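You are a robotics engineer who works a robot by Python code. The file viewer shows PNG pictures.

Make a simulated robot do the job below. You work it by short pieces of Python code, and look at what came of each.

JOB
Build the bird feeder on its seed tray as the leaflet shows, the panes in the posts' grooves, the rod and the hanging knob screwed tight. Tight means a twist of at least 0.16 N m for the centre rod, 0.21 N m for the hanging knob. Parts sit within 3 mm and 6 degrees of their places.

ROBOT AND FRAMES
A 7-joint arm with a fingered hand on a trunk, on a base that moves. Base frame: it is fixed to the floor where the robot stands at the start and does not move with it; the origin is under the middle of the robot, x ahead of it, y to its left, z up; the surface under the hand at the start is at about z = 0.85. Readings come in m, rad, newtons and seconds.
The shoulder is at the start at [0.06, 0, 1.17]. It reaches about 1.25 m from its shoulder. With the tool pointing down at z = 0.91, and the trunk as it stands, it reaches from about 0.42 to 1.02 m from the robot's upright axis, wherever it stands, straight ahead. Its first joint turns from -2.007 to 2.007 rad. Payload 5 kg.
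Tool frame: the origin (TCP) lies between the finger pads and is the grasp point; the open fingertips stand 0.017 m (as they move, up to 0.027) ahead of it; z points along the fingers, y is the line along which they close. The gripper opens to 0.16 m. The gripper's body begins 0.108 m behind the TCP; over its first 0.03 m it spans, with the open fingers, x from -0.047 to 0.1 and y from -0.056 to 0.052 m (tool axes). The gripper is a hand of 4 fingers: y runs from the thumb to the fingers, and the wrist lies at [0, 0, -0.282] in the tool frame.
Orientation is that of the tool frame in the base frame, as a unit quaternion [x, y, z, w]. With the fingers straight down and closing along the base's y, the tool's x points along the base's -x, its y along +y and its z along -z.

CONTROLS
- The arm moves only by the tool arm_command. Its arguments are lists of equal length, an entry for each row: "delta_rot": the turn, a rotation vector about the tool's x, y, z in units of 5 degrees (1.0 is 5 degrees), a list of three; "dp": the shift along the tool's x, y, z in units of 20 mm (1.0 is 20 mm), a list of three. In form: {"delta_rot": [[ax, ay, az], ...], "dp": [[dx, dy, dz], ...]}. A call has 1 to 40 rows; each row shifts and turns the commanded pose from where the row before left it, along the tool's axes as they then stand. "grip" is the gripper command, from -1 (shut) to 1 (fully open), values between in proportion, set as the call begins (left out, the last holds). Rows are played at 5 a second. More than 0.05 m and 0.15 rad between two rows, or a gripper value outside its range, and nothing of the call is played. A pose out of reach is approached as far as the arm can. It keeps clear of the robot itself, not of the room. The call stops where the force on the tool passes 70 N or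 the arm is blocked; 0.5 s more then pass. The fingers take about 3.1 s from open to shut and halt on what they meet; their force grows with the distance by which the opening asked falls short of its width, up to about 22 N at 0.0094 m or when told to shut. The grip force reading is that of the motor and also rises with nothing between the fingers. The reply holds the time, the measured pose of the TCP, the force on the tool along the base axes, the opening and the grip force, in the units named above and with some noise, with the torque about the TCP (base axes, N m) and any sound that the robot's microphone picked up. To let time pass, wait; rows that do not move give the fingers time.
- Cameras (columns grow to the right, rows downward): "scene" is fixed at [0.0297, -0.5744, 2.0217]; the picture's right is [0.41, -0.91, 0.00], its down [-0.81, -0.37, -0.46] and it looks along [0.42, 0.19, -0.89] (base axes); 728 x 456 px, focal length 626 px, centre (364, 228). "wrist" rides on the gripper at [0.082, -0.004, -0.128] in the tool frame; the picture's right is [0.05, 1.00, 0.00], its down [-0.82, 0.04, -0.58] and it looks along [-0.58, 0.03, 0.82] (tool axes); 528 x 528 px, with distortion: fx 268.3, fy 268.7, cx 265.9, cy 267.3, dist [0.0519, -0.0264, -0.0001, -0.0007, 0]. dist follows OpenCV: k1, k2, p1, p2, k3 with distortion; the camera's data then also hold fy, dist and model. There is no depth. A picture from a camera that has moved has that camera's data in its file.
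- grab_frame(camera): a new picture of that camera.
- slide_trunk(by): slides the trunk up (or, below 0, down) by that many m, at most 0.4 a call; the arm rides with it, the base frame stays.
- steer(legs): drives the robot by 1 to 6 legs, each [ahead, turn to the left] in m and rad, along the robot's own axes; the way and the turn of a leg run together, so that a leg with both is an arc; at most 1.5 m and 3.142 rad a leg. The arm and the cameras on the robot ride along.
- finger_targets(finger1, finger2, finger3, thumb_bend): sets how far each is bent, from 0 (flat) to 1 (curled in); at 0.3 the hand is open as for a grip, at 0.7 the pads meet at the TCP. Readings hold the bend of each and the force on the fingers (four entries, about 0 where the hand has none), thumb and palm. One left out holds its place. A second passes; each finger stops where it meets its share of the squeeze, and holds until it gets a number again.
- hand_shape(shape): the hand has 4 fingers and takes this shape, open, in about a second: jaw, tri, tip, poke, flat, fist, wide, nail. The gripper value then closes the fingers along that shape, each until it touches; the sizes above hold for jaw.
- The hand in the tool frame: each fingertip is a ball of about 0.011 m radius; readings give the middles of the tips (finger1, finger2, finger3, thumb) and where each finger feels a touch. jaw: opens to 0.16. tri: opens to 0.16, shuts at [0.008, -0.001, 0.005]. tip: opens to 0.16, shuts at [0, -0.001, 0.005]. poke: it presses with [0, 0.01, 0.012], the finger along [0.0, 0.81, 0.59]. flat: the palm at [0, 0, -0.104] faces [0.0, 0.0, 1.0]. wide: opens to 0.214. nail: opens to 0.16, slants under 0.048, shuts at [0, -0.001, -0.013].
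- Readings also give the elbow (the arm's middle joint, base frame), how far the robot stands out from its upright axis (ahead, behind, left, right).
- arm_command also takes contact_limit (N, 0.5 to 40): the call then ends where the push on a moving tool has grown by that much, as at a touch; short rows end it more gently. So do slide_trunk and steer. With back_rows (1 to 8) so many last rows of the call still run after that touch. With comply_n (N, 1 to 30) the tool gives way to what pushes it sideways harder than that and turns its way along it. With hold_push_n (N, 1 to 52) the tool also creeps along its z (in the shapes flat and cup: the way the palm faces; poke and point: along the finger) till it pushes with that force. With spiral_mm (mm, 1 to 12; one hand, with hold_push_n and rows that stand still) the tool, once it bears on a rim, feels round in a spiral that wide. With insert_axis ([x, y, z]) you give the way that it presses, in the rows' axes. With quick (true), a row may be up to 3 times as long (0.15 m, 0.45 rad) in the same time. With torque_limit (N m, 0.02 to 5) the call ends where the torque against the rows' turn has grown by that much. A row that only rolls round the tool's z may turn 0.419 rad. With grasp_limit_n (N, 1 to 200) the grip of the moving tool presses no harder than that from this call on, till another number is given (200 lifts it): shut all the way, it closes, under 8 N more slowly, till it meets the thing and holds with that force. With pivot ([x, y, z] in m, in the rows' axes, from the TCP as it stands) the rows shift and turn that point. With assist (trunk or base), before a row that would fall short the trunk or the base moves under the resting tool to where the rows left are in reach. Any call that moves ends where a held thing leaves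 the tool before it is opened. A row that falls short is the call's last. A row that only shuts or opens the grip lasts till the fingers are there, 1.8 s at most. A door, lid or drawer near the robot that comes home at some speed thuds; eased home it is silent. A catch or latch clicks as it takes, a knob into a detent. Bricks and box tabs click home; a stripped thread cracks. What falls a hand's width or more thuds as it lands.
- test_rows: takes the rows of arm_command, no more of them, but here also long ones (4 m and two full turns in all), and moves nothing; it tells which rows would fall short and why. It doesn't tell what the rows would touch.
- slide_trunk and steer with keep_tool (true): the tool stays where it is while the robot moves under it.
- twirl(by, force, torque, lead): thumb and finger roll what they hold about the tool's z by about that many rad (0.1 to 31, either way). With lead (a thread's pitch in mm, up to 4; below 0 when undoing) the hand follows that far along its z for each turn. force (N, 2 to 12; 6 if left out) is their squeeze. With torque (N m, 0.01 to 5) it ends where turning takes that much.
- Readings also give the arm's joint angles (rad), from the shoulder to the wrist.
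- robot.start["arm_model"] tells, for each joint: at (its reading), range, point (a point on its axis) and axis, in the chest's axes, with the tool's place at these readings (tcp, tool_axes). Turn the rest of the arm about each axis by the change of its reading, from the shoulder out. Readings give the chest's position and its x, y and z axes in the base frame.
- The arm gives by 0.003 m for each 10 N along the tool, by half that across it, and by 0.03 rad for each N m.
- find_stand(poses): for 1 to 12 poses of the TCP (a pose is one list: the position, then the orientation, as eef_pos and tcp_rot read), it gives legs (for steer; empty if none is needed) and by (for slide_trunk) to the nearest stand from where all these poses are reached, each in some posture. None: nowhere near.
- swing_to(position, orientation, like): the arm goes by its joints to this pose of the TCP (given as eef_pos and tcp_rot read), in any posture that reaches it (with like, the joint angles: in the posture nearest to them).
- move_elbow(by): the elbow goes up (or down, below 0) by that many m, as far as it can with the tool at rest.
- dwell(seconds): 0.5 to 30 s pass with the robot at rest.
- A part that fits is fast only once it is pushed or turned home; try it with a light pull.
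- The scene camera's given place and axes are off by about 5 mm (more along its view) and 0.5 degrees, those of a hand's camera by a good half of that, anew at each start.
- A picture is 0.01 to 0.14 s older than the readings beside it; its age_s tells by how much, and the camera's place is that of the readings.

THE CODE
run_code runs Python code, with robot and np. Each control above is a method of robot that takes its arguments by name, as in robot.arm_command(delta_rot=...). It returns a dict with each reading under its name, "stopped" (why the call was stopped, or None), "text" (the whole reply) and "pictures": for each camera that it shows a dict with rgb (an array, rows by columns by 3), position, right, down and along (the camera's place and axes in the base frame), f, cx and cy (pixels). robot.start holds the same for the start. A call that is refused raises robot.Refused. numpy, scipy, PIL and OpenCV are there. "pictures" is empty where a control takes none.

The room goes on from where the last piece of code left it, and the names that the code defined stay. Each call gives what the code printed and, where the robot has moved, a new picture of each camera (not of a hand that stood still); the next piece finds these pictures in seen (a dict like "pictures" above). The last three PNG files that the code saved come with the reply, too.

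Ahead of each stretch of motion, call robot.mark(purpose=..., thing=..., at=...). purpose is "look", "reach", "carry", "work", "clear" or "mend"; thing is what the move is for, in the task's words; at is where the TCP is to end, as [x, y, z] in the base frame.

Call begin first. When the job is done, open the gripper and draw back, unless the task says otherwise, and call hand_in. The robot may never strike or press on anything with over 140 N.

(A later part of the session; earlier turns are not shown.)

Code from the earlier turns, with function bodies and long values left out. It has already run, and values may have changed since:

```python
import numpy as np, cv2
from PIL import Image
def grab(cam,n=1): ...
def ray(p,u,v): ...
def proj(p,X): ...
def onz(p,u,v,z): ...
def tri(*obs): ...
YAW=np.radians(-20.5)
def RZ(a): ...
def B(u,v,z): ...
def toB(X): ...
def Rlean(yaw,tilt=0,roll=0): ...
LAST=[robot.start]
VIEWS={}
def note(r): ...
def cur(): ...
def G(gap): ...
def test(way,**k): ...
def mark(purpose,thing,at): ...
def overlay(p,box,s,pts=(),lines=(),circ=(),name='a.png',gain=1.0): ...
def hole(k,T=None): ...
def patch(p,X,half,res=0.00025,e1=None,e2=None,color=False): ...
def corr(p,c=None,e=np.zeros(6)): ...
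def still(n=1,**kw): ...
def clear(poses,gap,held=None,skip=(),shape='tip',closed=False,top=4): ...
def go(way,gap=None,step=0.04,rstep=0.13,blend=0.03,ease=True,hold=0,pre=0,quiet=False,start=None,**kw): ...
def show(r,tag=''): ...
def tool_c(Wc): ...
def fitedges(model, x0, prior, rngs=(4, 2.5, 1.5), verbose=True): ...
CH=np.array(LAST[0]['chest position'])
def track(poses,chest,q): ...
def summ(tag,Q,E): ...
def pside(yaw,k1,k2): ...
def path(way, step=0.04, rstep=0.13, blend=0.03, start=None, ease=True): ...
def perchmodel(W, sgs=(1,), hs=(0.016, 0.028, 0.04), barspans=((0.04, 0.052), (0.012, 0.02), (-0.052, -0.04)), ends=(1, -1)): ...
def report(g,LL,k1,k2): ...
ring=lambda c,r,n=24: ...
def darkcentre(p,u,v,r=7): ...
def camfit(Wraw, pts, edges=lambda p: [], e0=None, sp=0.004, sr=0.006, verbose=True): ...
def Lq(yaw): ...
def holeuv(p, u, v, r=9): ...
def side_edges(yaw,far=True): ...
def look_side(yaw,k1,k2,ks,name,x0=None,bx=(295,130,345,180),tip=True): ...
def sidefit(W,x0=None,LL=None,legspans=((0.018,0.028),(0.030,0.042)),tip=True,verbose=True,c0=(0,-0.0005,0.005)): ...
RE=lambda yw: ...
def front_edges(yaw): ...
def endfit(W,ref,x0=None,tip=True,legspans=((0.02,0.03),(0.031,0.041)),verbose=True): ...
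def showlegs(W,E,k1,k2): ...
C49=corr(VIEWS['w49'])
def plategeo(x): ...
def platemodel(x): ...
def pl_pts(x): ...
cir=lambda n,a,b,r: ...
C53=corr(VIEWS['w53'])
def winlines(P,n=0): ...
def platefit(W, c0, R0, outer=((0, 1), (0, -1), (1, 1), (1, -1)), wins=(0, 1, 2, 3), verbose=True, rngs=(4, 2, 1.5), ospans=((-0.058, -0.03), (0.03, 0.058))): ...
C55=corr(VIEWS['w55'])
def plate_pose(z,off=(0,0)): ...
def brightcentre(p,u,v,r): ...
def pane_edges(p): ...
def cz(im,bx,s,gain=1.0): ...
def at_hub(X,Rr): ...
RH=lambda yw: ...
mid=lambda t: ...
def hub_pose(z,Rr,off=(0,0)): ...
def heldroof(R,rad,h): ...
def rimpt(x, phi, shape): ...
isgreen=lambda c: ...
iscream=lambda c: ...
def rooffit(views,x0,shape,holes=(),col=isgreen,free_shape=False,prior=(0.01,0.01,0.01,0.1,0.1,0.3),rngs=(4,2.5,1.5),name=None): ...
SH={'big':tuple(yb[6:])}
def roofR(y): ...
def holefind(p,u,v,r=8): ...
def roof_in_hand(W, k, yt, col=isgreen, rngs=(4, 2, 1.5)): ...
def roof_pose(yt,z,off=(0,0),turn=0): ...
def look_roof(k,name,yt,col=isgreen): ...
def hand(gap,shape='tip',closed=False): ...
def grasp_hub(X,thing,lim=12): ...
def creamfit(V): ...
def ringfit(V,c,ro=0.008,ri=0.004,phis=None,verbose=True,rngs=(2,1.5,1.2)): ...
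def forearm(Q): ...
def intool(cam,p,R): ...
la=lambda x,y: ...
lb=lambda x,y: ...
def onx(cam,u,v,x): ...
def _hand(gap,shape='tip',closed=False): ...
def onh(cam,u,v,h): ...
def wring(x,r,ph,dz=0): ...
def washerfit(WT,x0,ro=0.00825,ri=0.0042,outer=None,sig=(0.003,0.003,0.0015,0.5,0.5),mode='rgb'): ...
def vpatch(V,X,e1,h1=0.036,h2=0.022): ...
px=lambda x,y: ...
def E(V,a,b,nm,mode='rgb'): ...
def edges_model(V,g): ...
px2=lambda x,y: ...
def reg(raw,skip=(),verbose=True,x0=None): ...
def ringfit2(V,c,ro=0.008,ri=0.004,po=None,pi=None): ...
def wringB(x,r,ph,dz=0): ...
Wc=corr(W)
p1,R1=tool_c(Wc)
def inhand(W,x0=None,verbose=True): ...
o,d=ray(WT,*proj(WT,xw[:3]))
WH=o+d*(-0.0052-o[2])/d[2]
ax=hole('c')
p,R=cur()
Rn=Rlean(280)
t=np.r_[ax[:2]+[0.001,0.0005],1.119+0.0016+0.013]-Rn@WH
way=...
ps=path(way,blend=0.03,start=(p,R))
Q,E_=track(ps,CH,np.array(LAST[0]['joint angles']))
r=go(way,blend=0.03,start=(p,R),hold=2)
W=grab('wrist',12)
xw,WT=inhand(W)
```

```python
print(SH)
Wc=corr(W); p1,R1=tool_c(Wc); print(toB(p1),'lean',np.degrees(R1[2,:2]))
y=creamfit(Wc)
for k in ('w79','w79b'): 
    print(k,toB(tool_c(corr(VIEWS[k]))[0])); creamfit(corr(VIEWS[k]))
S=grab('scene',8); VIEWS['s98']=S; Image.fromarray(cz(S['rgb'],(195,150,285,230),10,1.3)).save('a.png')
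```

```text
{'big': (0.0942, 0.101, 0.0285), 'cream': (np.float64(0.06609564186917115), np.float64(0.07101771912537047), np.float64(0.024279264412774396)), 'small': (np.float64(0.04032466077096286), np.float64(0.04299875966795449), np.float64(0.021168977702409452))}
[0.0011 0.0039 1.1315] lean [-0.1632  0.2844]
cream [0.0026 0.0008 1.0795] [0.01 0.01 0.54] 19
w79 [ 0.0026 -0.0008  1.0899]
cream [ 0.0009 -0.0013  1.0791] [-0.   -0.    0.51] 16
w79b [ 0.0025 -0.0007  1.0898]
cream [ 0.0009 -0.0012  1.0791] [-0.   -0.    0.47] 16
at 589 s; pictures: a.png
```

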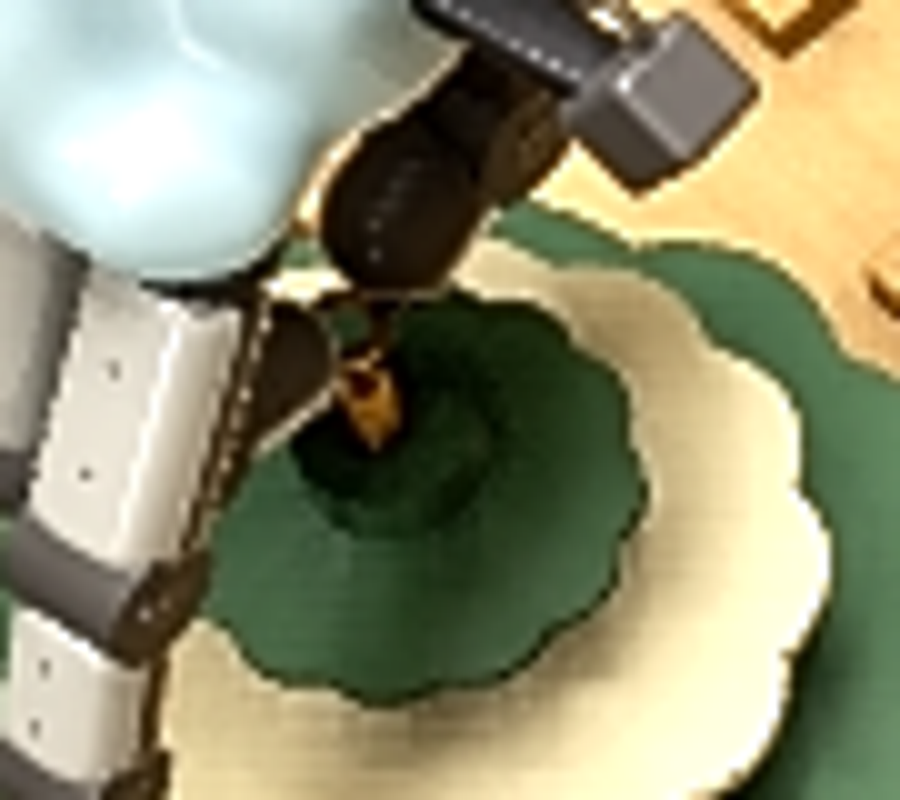

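```python
CRC=B(0.0014,0.0,1.079)
def tie(raw,verbose=False):
    V=corr(raw); y=creamfit(V); return corr(raw,e=np.r_[CRC-y[:3],0,0,0])
def circfit(V,c,r,phis,mode='rgb',free_r=True,rngs=(2,1.5,1.2),sr=0.0005,half=0.25):
    x0=np.r_[c[:2],r]
    def model(x):
        P=lambda t:np.r_[x[:2],c[2]]+x[2]*np.array([np.cos(t),np.sin(t),0])
        a0=np.arctan2(*(V['position']-c)[[1,0]])
        return [(V,P(a0+f-half),P(a0+f+half),mode,0.3,'') for f in np.radians(phis)]
    x,sd=fitedges(model,x0,lambda x:(x-x0)/[0.005,0.005,sr],rngs=rngs,verbose=False); return np.r_[x[:2],c[2]],x[2]
T79=tie(VIEWS['w79b']); T98=tie(W)
Image.fromarray(np.hstack([cz(T79['rgb'],(235,235,295,305),12,2.5),cz(T98['rgb'],(237,200,297,270),12,2.0)])).save('a.png')
```

```text
cream [ 0.0009 -0.0012  1.0791] [-0.   -0.    0.47] 16
cream [0.0026 0.0008 1.0795] [0.01 0.01 0.54] 19
at 589 s; pictures: a.png
```

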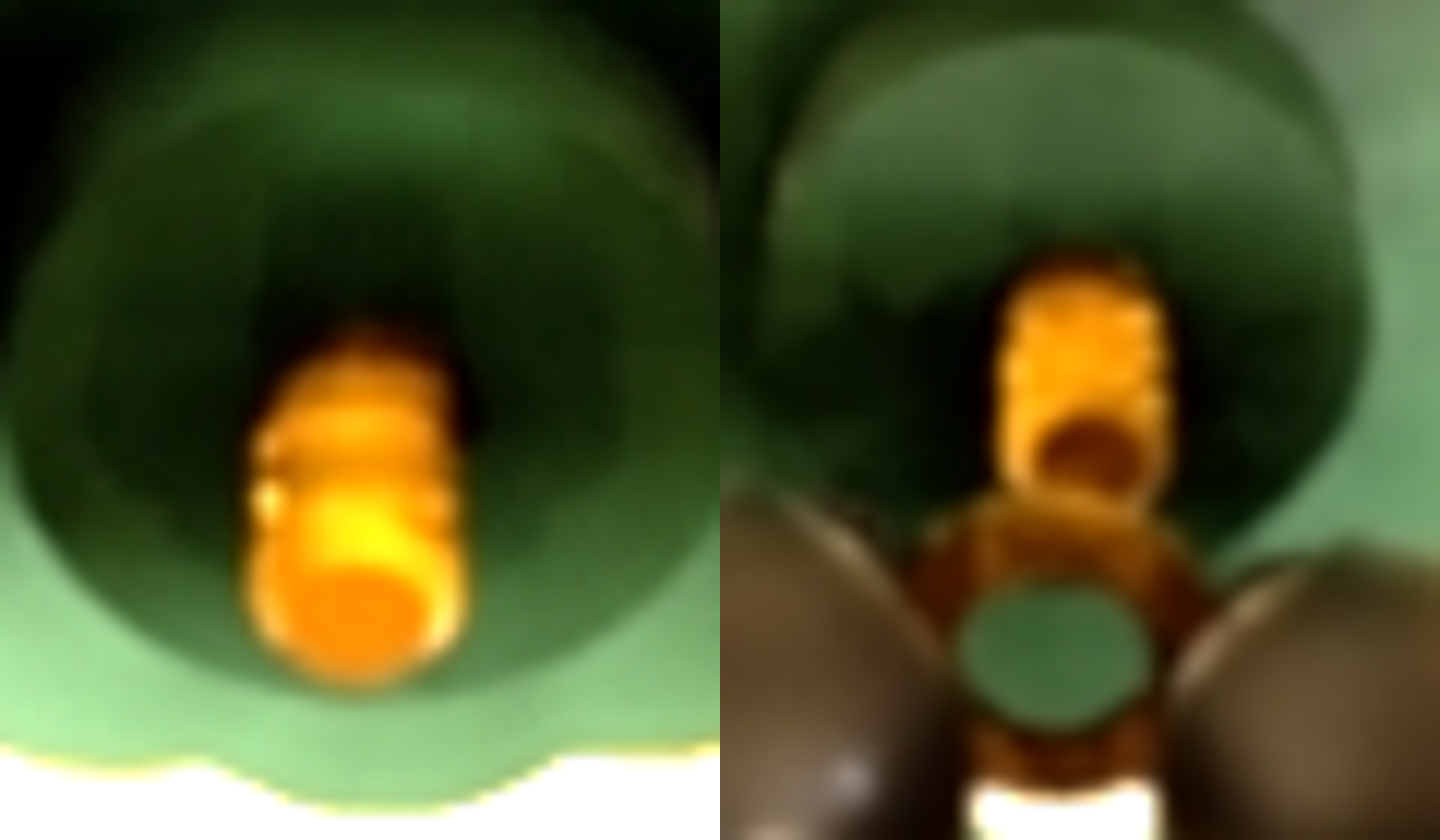

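```python
o79=(T79,235+353/12,235+625/12); o98=(T98,237+(1090-720)/12,200+459/12)
RT,e=tri(o79,o98); print('rod top',toB(RT),e)
for o in (o79,o98):
    c,r_=circfit(o[0],onz(*o,RT[2]),0.0028,[-90,-60,-30,0,30,60,90]); print(toB(c),r_)
def holecentre(W):
    # see-through aperture of the washer against the green roof
    f=W['f32']; g=(f[...,1]-f[...,0])[243:268,252:279]; g=np.clip((g-0.0)/np.percentile(g,85),0,1); m=cv2.GaussianBlur(g,(0,0),0.5)>0.3
    n,l=cv2.connectedComponents(m.astype(np.uint8)); k=l[11,13]; w=g*cv2.dilate((l==k).astype(np.uint8),np.ones((3,3),np.uint8)); yy,xx=np.mgrid[243:268,252:279]
    return np.array([(w*xx).sum(),(w*yy).sum()])/w.sum()+0.5
hc=holecentre(W); print(hc, 237+(1056-720)/12,200+656/12)
p1,R1=tool_c(T98); WT=intool(T98,p1,R1); o,d=ray(WT,*hc); WM=o+d*(-0.0044-o[2])/d[2]; print('washer mid-plane centre in tool',WM)
dw=RT-(p1+R1@WM); print('rod top - washer (tool)',(R1.T@dw*1000).round(2),'world',(dw*1000).round(2))
for k in ('w94','w97'):
    x_,WT_=inhand(VIEWS[k]); o,d=ray(WT_,*proj(WT_,x_[:3])); print(o+d*(-0.0052-o[2])/d[2])
```

```text
rod top [ 0.0007 -0.0003  1.1197] [0.0002373806318076113, 0.0002373806318076934]
[ 0.0001 -0.0006  1.1197] 0.003410991974307368
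[0.0007 0.0003 1.1197] 0.0030542885192408435
[264.881  254.7184] 265.0 254.66666666666666
washer mid-plane centre in tool [ 0.0018 -0.0021 -0.0044]
rod top - washer (tool) [ 1.66  1.88 15.62] world [ -2.21  -1.25 -15.62]
washer in hand mm [ 0.2  -2.13 -2.7 ] tilt [-1.8  0.9] r [4.53 8.16] px [264.76 255.44]
[ 0.0018 -0.0022 -0.0052]
washer in hand mm [-0.03 -1.97 -2.7 ] tilt [-0.6  0.7] r [4.45 8.21] px [265.02 255.78]
[ 0.0016 -0.002  -0.0052]
at 589 s; pictures: none, as the robot has not moved
```

```python
def wmeas(tag):
    W=grab('wrist',10); VIEWS[tag]=W; T=tie(W); p1,R1=tool_c(T); dw=RT-(p1+R1@WM)
    print('rod top - washer (tool)',(R1.T@dw*1000).round(2),'world',(dw*1000).round(2),'lean',np.degrees(R1[2,:2]).round(2))
    im=overlay(T,(235,220,295,285),12,lines=[ring(RT,0.003),ring(p1+R1@WM,0.0042)],name=None,gain=2.0)
    Image.fromarray(np.hstack([cz(W['rgb'],(235,220,295,285),12,2.0),im])).save('a.png'); return W,T,p1,R1,dw
mark('carry','washer',p1+dw+[0,0,-0.010])
r=go([(p1+[dw[0],dw[1],-0.006],R1,0.003),(p1+[dw[0],dw[1],-0.0105],R1,0.003)],blend=0.01,start=(p1,R1),hold=2); print(r['finger forces'],r.get('touch'))
W,T,p1,R1,dw=wmeas('w99')
```

```text
t 591.1 stop:  | tips [0.0002 0.001  1.1149] yaw -79.9 F [0.5, -1.1, 0.2] M [0.04, 0.03, -0.03] gap 0.0058 ff [0.0, 4.7, 0.0, 0.1, 4.8, 0.0] q [-0.68  0.61 -1.26  1.91 -2.48 -1.12 -0.67]
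    {'mean force': [-0.35, -0.27, -0.17]}
[0.0, 4.7, 0.0, 0.1, 4.8, 0.0] [None, [0.0, 0.0065, -0.0022], None, [0.0005, -0.0085, -0.0011]]
cream [ 0.0024 -0.0002  1.0786] [0.01 0.01 0.49] 18
rod top - washer (tool) [-0.02 -0.52  4.97] world [ 0.48 -0.05 -4.97] lean [-0.1   0.38]
at 591 s; pictures: scene, wrist, a.png
```

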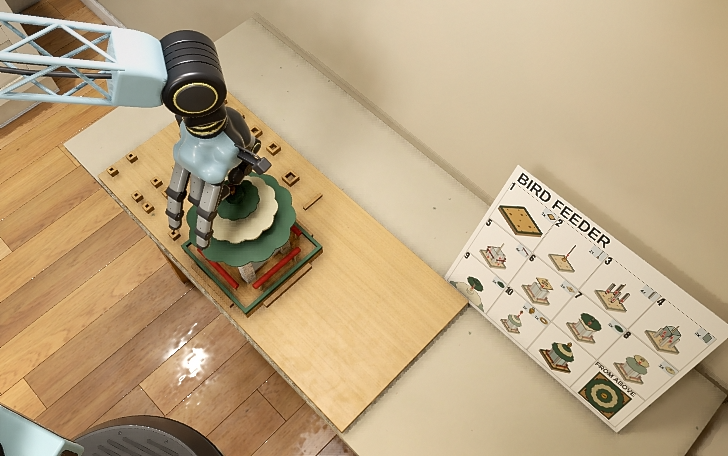

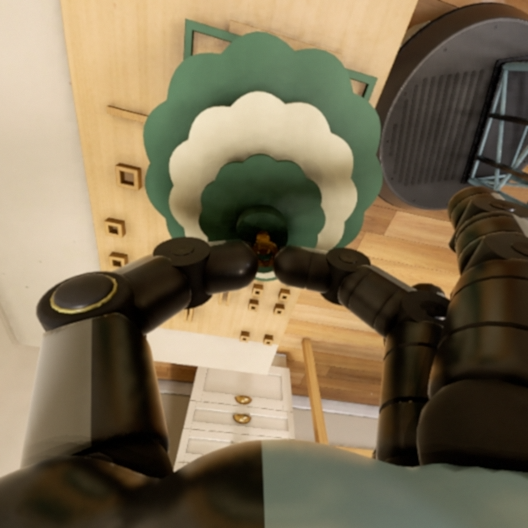

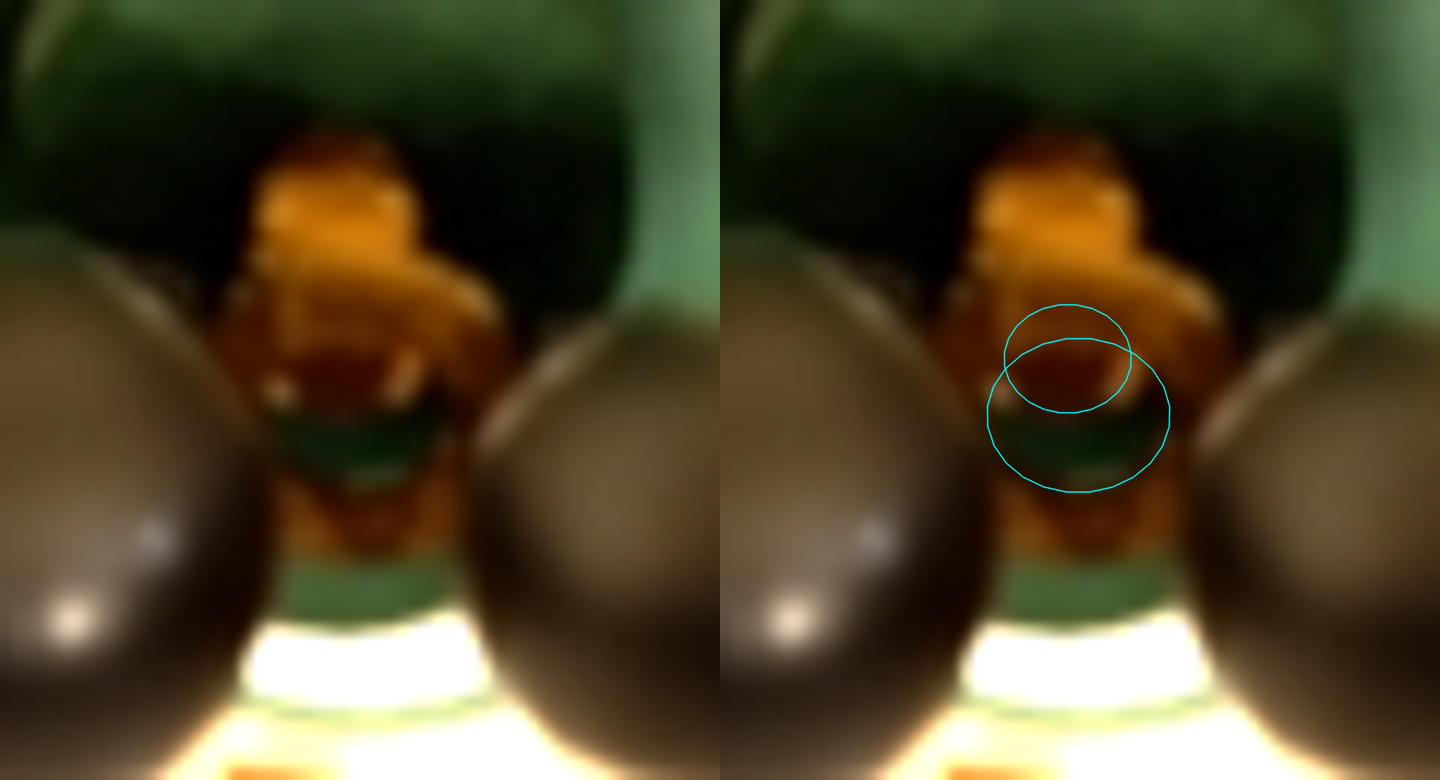

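```python
RT=RT+R1@np.array([0,-0.00025,0]); dw=RT-(p1+R1@WM)
mark('carry','washer',p1+dw)
r=go([(p1+[dw[0],dw[1],-0.0025],R1,0.0015),(p1+[dw[0],dw[1],-0.0045],R1,0.0015)],blend=0.005,start=(p1,R1),hold=1,contact_limit=1.5); print(r['finger forces'],r.get('touch'))
W,T,p1,R1,dw=wmeas('w100')
```

```text
t 592.7 stop:  | tips [0.0013 0.0026 1.1119] yaw -79.9 F [-0.1, -1.3, -0.2] M [-0.01, 0.02, -0.02] gap 0.0058 ff [0.1, 4.7, 0.1, 0.0, 4.9, 0.0] q [-0.68  0.62 -1.26  1.91 -2.48 -1.12 -0.67]
[0.1, 4.7, 0.1, 0.0, 4.9, 0.0] [None, [0.0013, 0.0062, -0.0023], None, [0.0, -0.0093, -0.0011]]
cream [0.003  0.001  1.0796] [0.   0.01 0.47] 17
rod top - washer (tool) [ 0.3  -0.15  1.05] world [ 0.09 -0.32 -1.05] lean [-0.14  0.21]
at 593 s; pictures: scene, wrist, a.png
```

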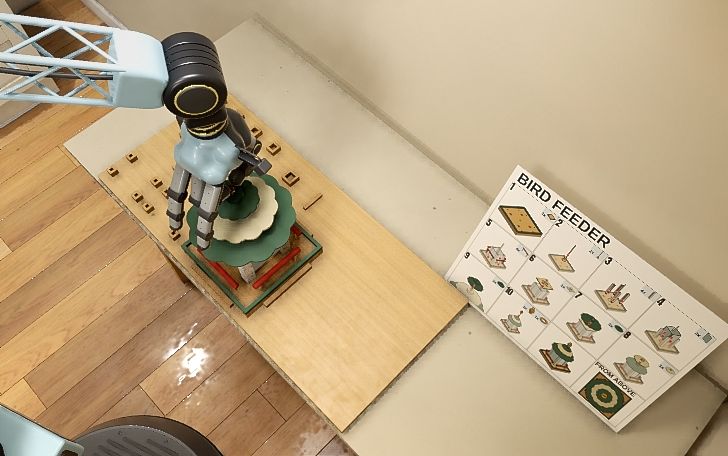

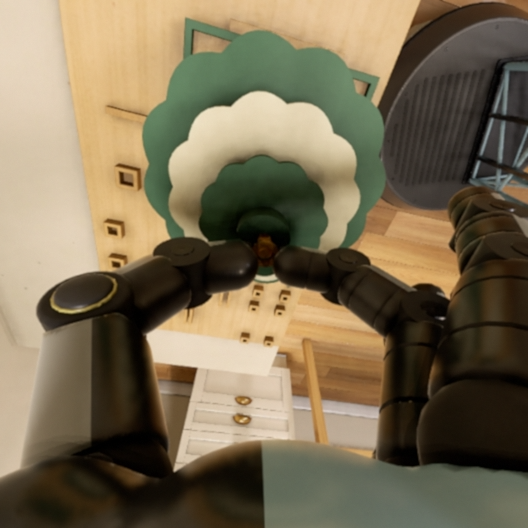

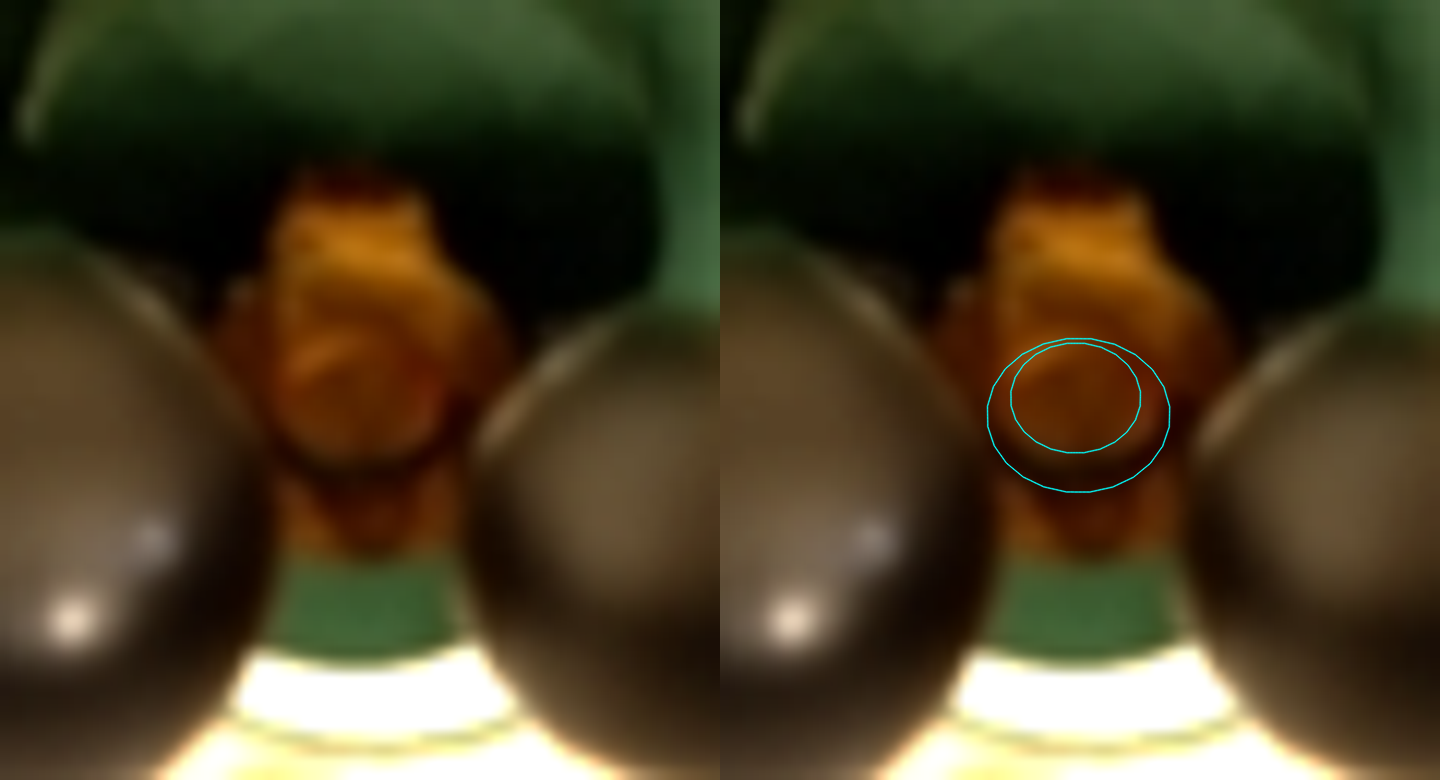

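```python
mark('carry','washer',p1+[0,0,-0.008])
r=go([(p1+[dw[0],dw[1],-0.0015],R1,0.001),(p1+[dw[0],dw[1],-0.0082],R1,0.0015)],blend=0.005,start=(p1,R1),hold=0,contact_limit=1.5); print(r['finger forces'],r.get('touch'))
W,T,p1,R1,dw=wmeas('w101')
```

```text
t 594.7 stop:  | tips [0.0004 0.002  1.1027] yaw -79.8 F [0.5, -0.4, 1.2] M [0.05, -0.01, 0.0] gap 0.0058 ff [0.0, 4.7, 0.0, 0.0, 5.0, 0.0] q [-0.67  0.63 -1.25  1.92 -2.47 -1.1  -0.68]
[0.0, 4.7, 0.0, 0.0, 5.0, 0.0] [None, [0.0011, 0.006, -0.0023], None, [0.0002, -0.0091, -0.0014]]
cream [0.0018 0.0003 1.0792] [0.01 0.01 0.54] 16
rod top - washer (tool) [ 0.23  0.21 -7.79] world [-0.22 -0.21  7.79] lean [-0.14  0.24]
at 595 s; pictures: scene, wrist, a.png
```

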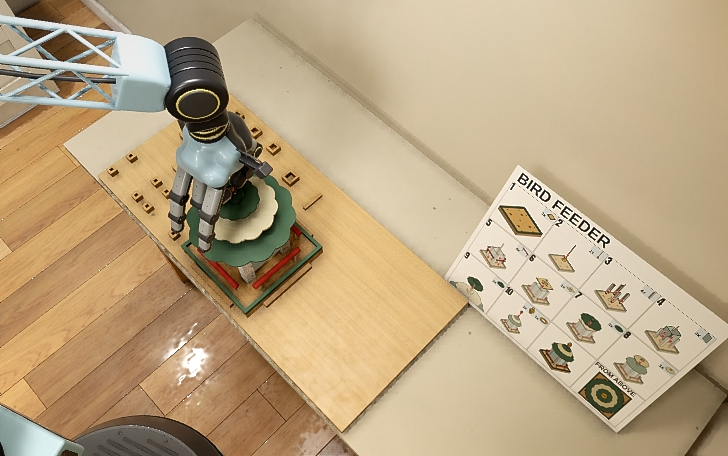

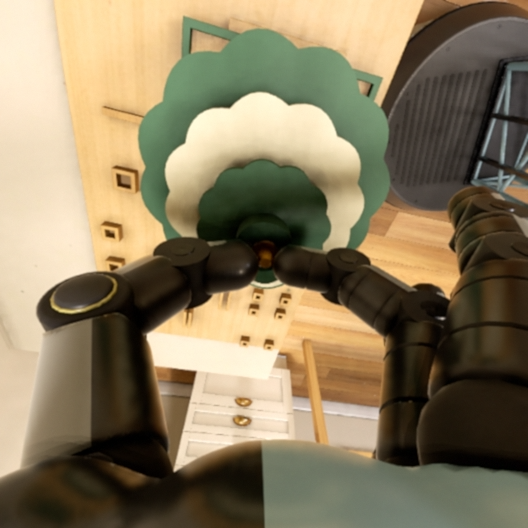

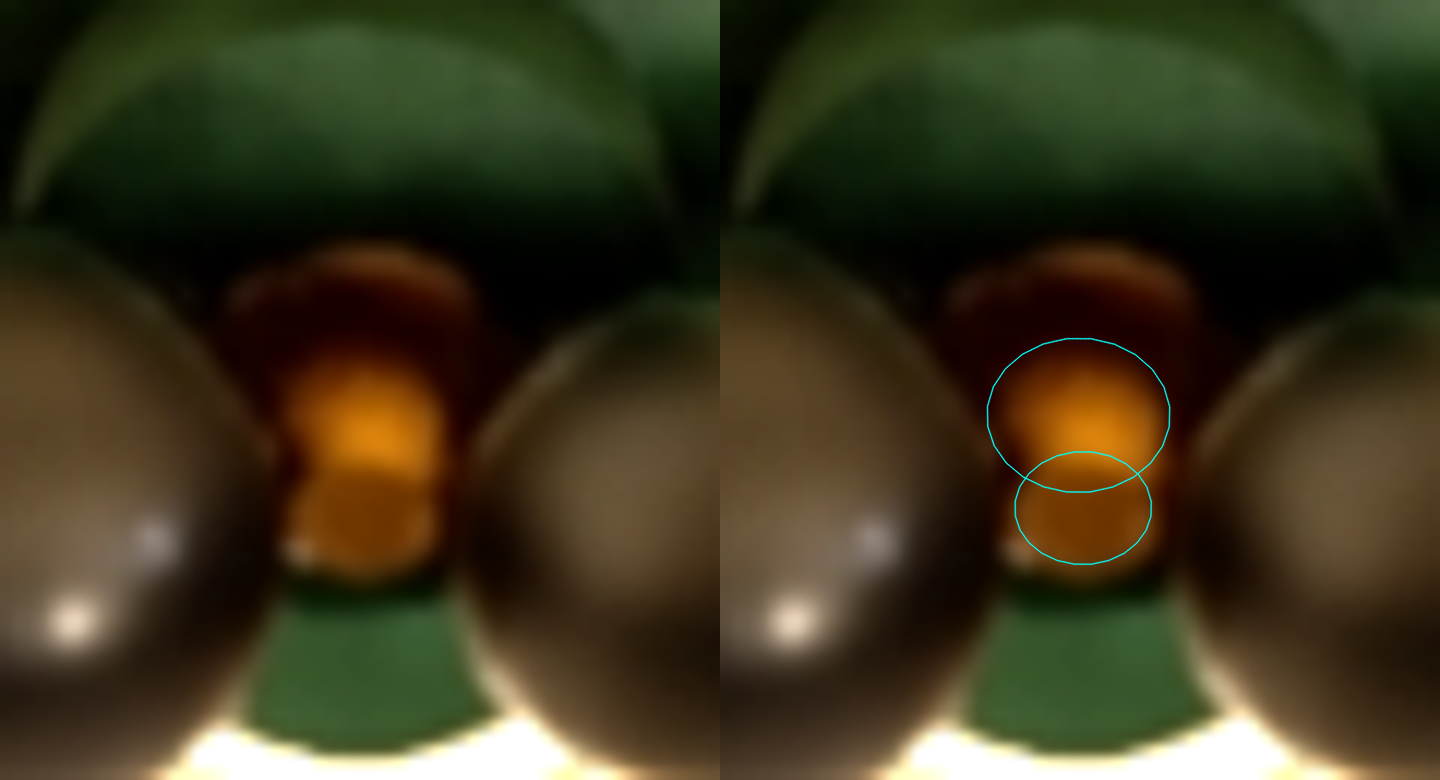

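```python
mark('clear','washer',cur()[0])
r=still(1,grip=G(0.044)); show(r); print(r.get('touch'))
W=grab('wrist',12); VIEWS['w102']=W; T=tie(W); p1,R1=tool_c(T)
c=np.r_[RT[:2],1.1071]
im=overlay(T,(225,205,305,285),9,lines=[ring(RT,0.003),ring(c,0.008),ring(c-[0,0,0.0016],0.016)],name=None,gain=2.0)
Image.fromarray(np.hstack([cz(W['rgb'],(225,205,305,285),9,2.0),im])).save('a.png')
# the knob, from earlier views
ims=[]
for V in (C49,C53,C55,corr(VIEWS['w50']),corr(VIEWS['w52']),corr(VIEWS['w69'])):
    q=proj(V,B(0.0247,0.1445,0.895)); d=np.linalg.norm(V['position']-B(0.0247,0.1445,0.895)); h=int(0.04/d*268); cb=toB(V['position']); print(q,d,cb)
    x0,y0=max(0,int(q[0])-h),max(0,int(q[1])-h); c_=V['rgb'][y0:y0+2*h,x0:x0+2*h]
    ims.append(np.array(Image.fromarray(c_).resize((480,480),Image.BICUBIC)) if c_.size else np.zeros((480,480,3),np.uint8))
Image.fromarray(np.vstack([np.hstack(ims[:3]),np.hstack(ims[3:])])).save('b.png')
```

```text
t 596.7 stop:  | tips [0.0002 0.0019 1.1026] yaw -79.8 F [0.0, 0.2, 1.0] M [0.01, -0.01, 0.01] gap 0.0416 ff [0.0, 0.0, 0.0, 0.0, 0.0, 0.1] q [-0.67  0.63 -1.25  1.92 -2.47 -1.1  -0.68]
    {'mean force': [0.19, 0.01, 0.31]}
None
cream [0.0018 0.0004 1.0794] [0.01 0.01 0.54] 17
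[209.8209 283.2416] 0.22372086196573832 [-0.1543  0.1808  1.0243]
[110.6262 160.904 ] 0.22326599430464525 [-0.1638  0.2441  0.9612]
[ 89.5519 168.0114] 0.20247223544854032 [-0.1433  0.2437  0.9489]
[318.4788  97.0629] 0.16365504014520885 [-0.0052  0.1932  1.0484]
[320.8694 119.3751] 0.1418093134985646 [-0.0028  0.2002  1.0225]
[309.4022 -39.2267] 0.2767772776878276 [-0.0043  0.0803  1.1627]
at 597 s; pictures: scene, wrist, a.png, b.png
```

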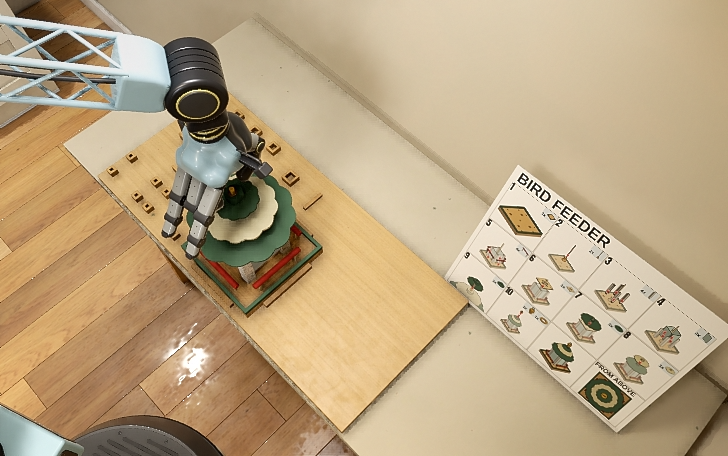

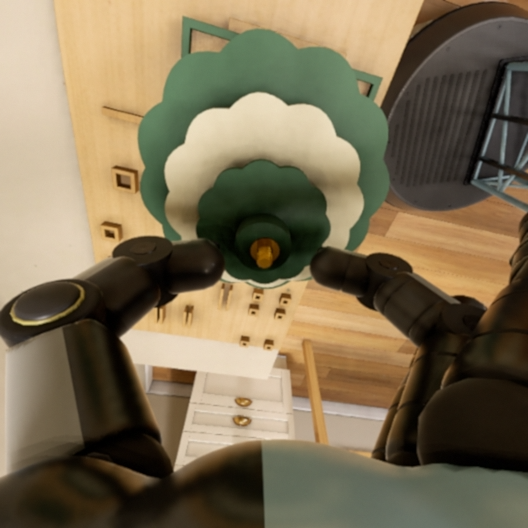

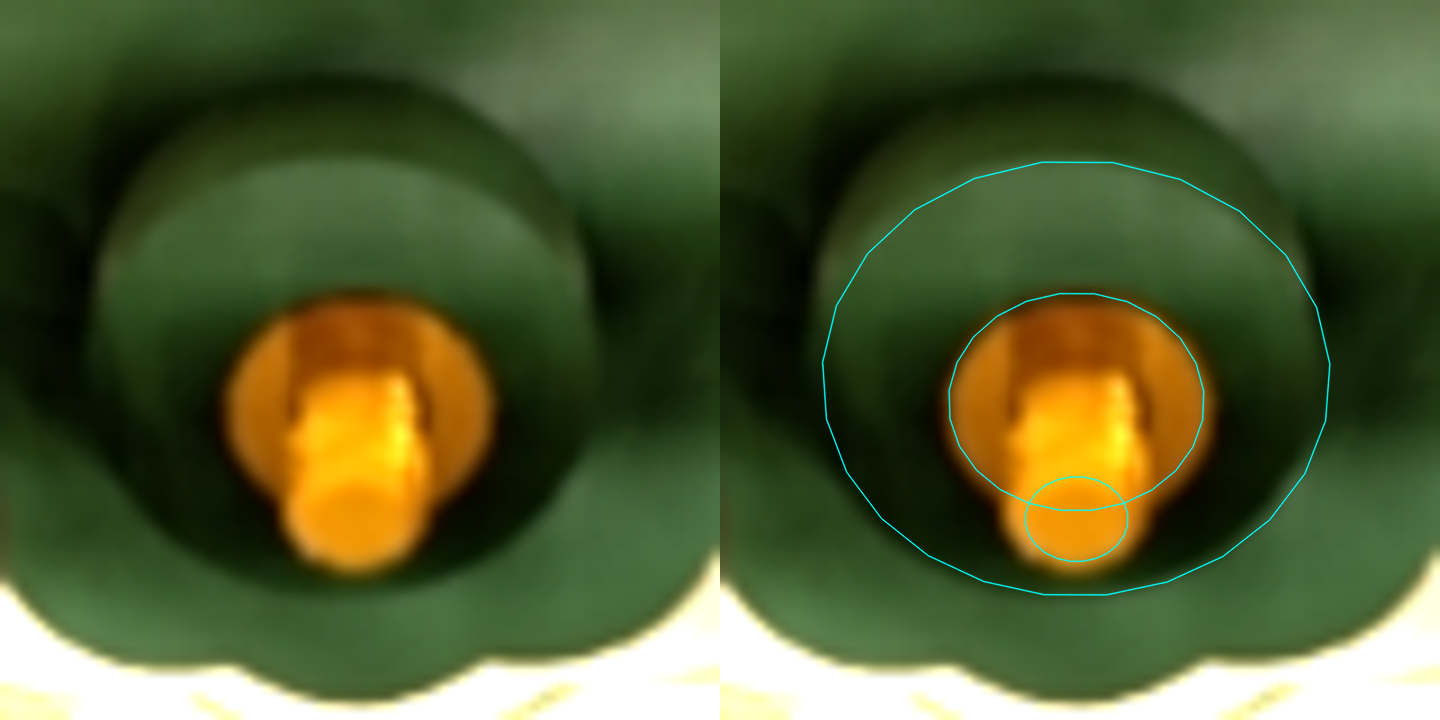

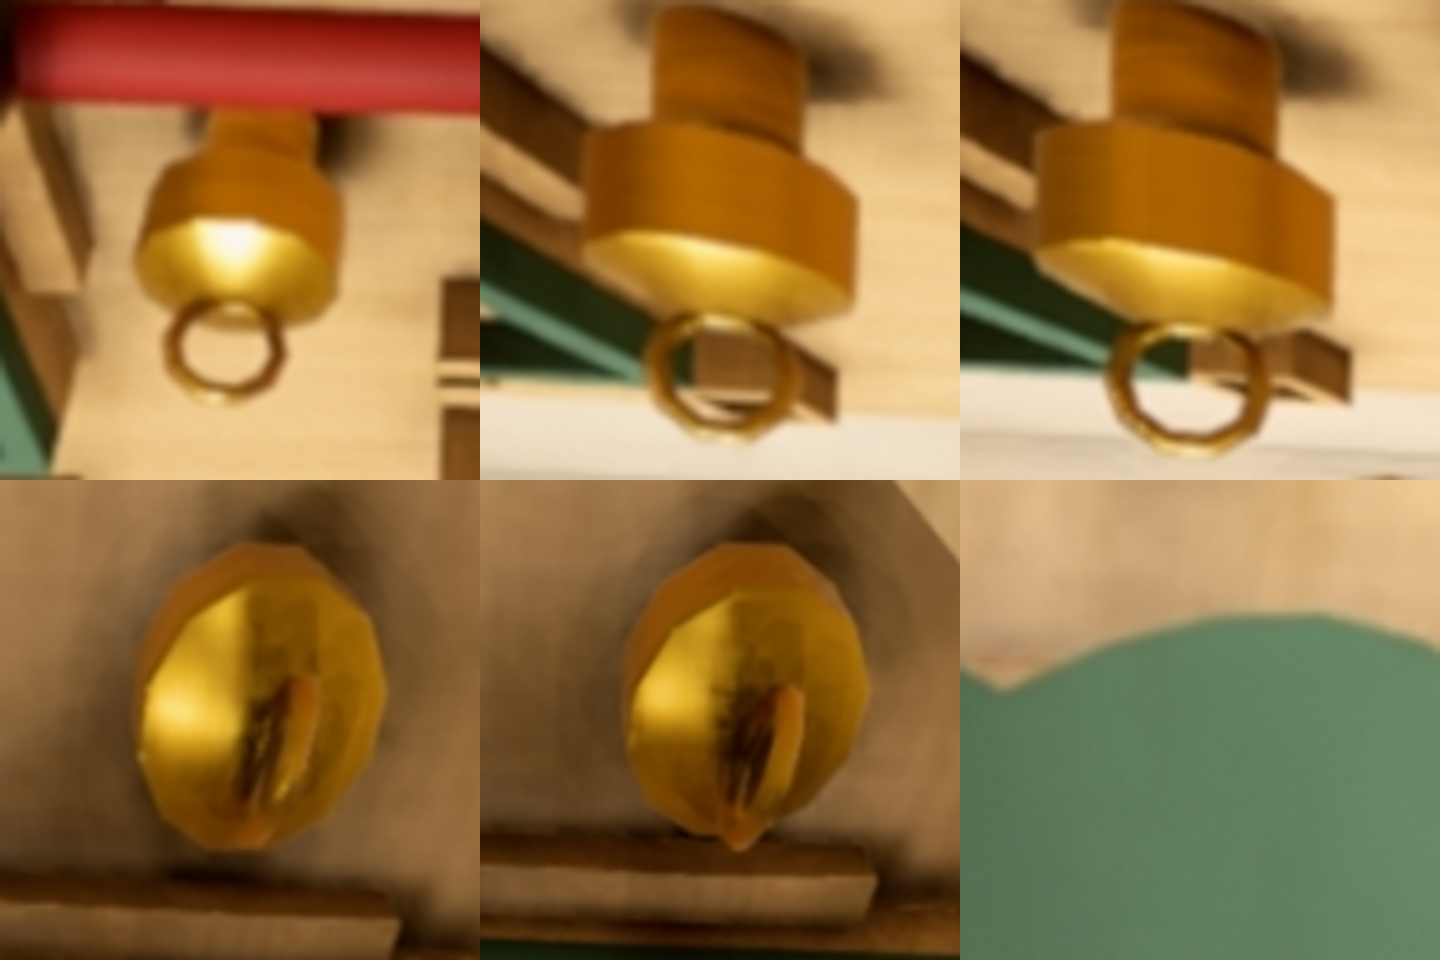

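```python
def gon(c,R_,a0,z,n=12): return [np.r_[c[:2],z]+R_*(RZ(YAW)@np.array([np.cos(a0+2*np.pi*k/n),np.sin(a0+2*np.pi*k/n),0])) for k in range(n+1)]
KC=B(0.0247,0.1445,0)
def kdraw(V,c,R_,a0,z0,z1,h=0.035,size=500):
    q=proj(V,np.r_[c[:2],0.897]); d=np.linalg.norm(V['position']-np.r_[c[:2],0.897]); hh=int(h/d*268); x0,y0=int(q[0])-hh,int(q[1])-hh
    im=overlay(V,(x0,y0,x0+2*hh,y0+2*hh),size/(2*hh),lines=[gon(c,R_,a0,z0),gon(c,R_,a0,z1),ring(np.r_[c[:2],0.87],0.009)],name=None); o=np.zeros((size,size,3),np.uint8); o[:im.shape[0],:im.shape[1]]=im[:size,:size]; return o
Vs=[C49,C53,C55,corr(VIEWS['w50']),corr(VIEWS['w51']),corr(VIEWS['w52'])]
ims=[kdraw(V,KC,0.0165,0,0.885,0.899) for V in Vs]
Image.fromarray(np.vstack([np.hstack(ims[:3]),np.hstack(ims[3:])])).save('a.png')
S=grab('scene',10); VIEWS['s102']=S
Image.fromarray(np.hstack([cz(S['rgb'],(490,290,590,380),9),cz(VIEWS['s80']['rgb'],(170,100,270,190),9)[:, :600]])).save('b.png')
```

```text
at 597 s; pictures: a.png, b.png
```

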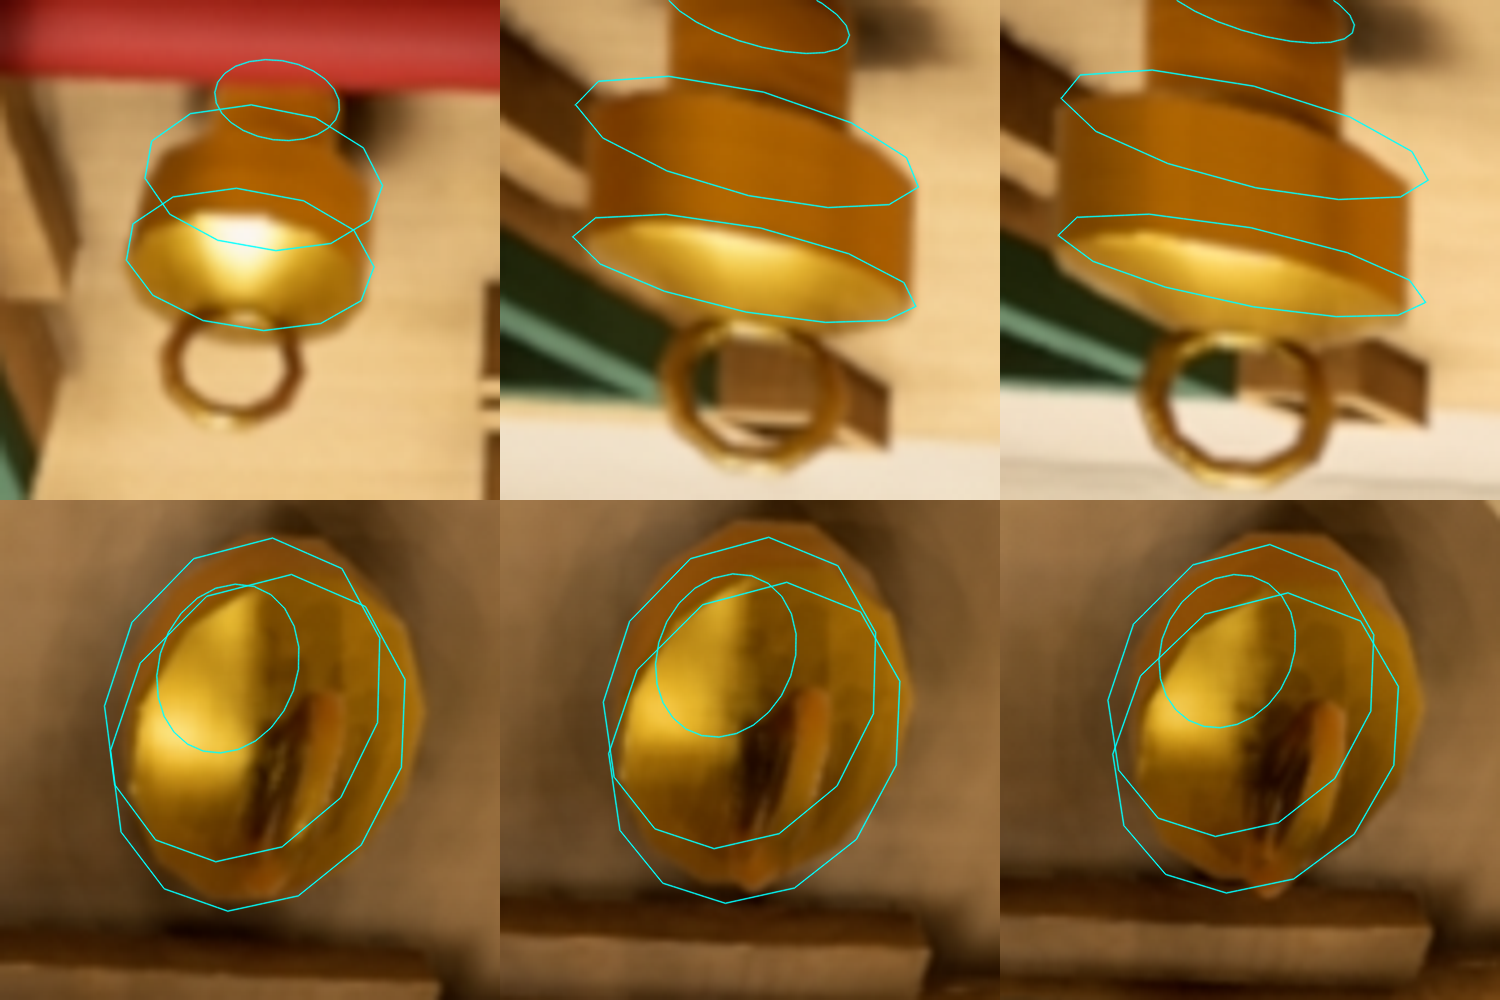

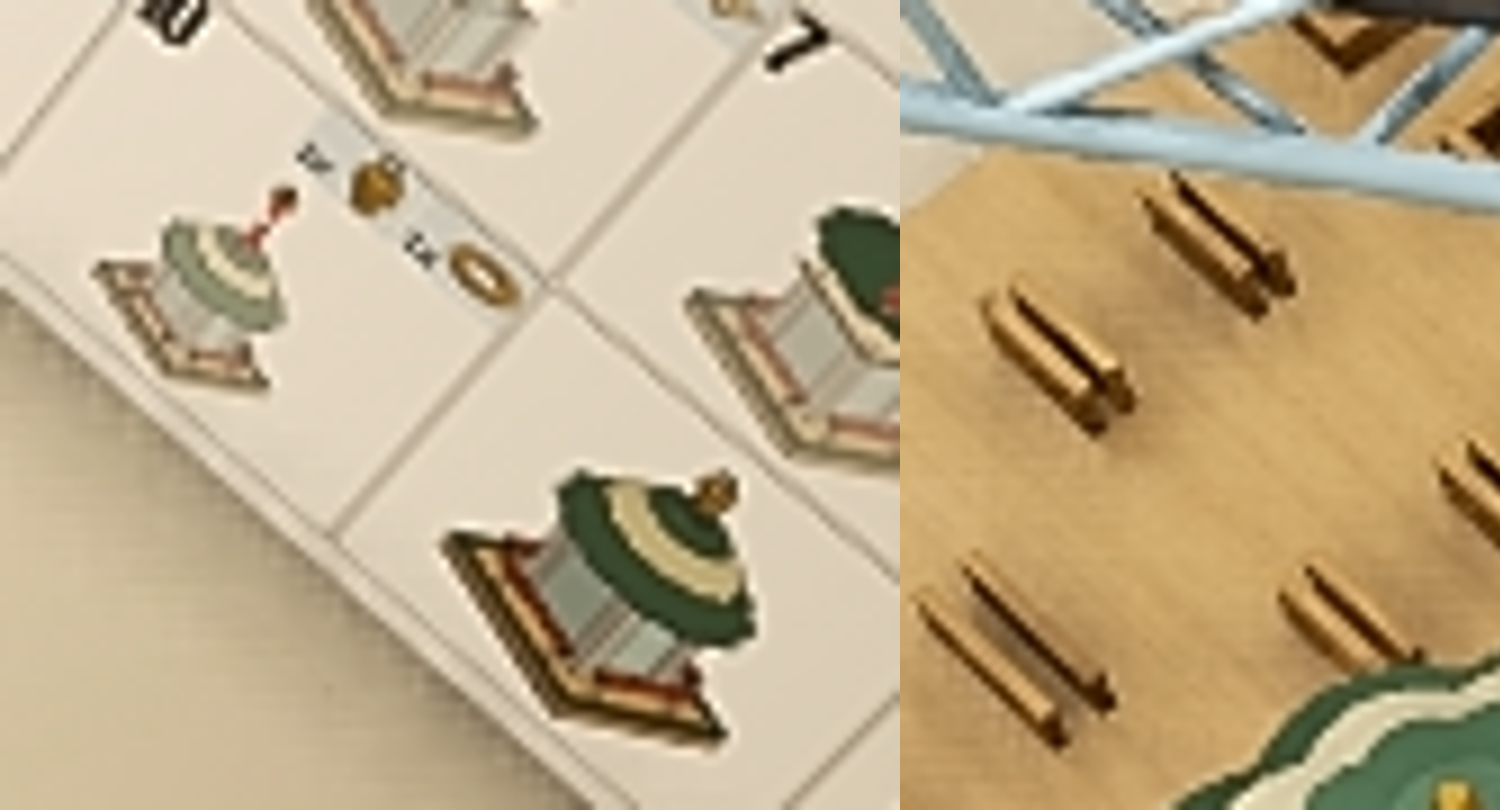

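```python
def knob_edges(V,c,R_,a0,z0,z1,Q=np.eye(3),top=True,bottom=True,sides=True,nm=''):
    # c: foot centre; z0,z1 heights above the foot; Q: attitude (columns u,v,axis)
    P=lambda k,z:c+Q@np.array([R_*np.cos(a0+np.pi*k/6),R_*np.sin(a0+np.pi*k/6),z]); out=[]; cam=V['position']; vis=[]
    for k in range(12):
        n=Q@np.array([np.cos(a0+np.pi*(k+.5)/6),np.sin(a0+np.pi*(k+.5)/6),0]); m=(P(k,z1)+P(k+1,z1))/2; vis.append(n@(cam-m)/np.linalg.norm(cam-m))
    for k in range(12):
        f=lambda z:(P(k,z)*0.8+P(k+1,z)*0.2,P(k,z)*0.2+P(k+1,z)*0.8)
        if top: out.append((V,*f(z1),'rgb',0.35,nm+'t%d'%k,vis[k]))
        if bottom: out.append((V,*f(z0),'rgb',0.35,nm+'b%d'%k,vis[k]))
        if sides: out.append((V,P(k,z0+0.002),P(k,z1-0.002),'rgb',0.35,nm+'s%d'%k,-vis[k]*vis[k-1]))
    return out
Vs=[C49,C53,C55,corr(VIEWS['w50']),corr(VIEWS['w51']),corr(VIEWS['w52'])]
off0=np.array([[0,0,0.002],[0,0,0.001],[0,-0.001,0.001],[0.002,0.001,0],[0.0015,0.0015,0],[0.0025,0.0015,0]])
x0=np.r_[0.016,np.radians(15),0.016,0.030,off0.ravel()]
def mk(x): return [knob_edges(V,B(0.0247,0.1445,0.87)+RZ(YAW)@x[4+3*i:7+3*i],x[0],x[1],x[2],x[3],RZ(YAW),nm='%d'%i) for i,V in enumerate(Vs)]
sel=[[j for j,e in enumerate(L) if (('t' in e[5] and (e[6]>0.15 or i>2)) or ('b' in e[5] and e[6]>0.15) or ('s' in e[5] and e[6]>0 and i<3))] for i,L in enumerate(mk(x0))]
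x,sd=fitedges(lambda x:[L[j][:6] for L,s_ in zip(mk(x),sel) for j in s_],x0,lambda x:np.r_[(x[:4]-x0[:4])/[0.002,0.3,0.003,0.003],x[4:]/0.0012],rngs=(3,2,1.5),verbose=False)
print(x[0],np.degrees(x[1]),x[2:4]); print(x[4:].reshape(-1,3)*1000); KG=x[:4].copy()
ims=[]
for i,V in enumerate(Vs):
    o=x[4+3*i:7+3*i]; ims.append(kdraw(V,B(0.0247+o[0],0.1445+o[1],0),x[0],x[1],0.87+o[2]+x[2],0.87+o[2]+x[3]))
Image.fromarray(np.vstack([np.hstack(ims[:3]),np.hstack(ims[3:])])).save('a.png')
Sc=corr(VIEWS['s80']); I,aa,bb=patch(Sc,B(0.05,0.2,0.88),(0.2,0.17),res=0.0005,color=True); I=np.clip(I,0,255).astype(np.uint8).copy()
for u in np.arange(-0.15,0.26,0.05): cv2.line(I,(int((u+0.15)/0.0005),0),(int((u+0.15)/0.0005),680),(0,255,255),1); cv2.putText(I,'%.2f'%u,(int((u+0.15)/0.0005),12),0,0.4,(255,0,0))
for v in np.arange(0.05,0.37,0.05): cv2.line(I,(0,int((v-0.03)/0.0005)),(800,int((v-0.03)/0.0005)),(0,255,255),1); cv2.putText(I,'%.2f'%v,(0,int((v-0.03)/0.0005)),0,0.4,(255,0,0))
Image.fromarray(I).save('b.png')
```

```text
0.01619887623868322 3.859534254123803 [0.0174 0.0314]
[[ 0.5923  0.1431  0.814 ]
 [ 0.3164 -0.2189 -1.6489]
 [-0.058  -1.491  -0.488 ]
 [ 1.2697  1.5803  0.4698]
 [ 0.2524  2.8387  0.1769]
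 [ 1.6324  2.6977  0.5993]]
at 597 s; pictures: a.png, b.png
```

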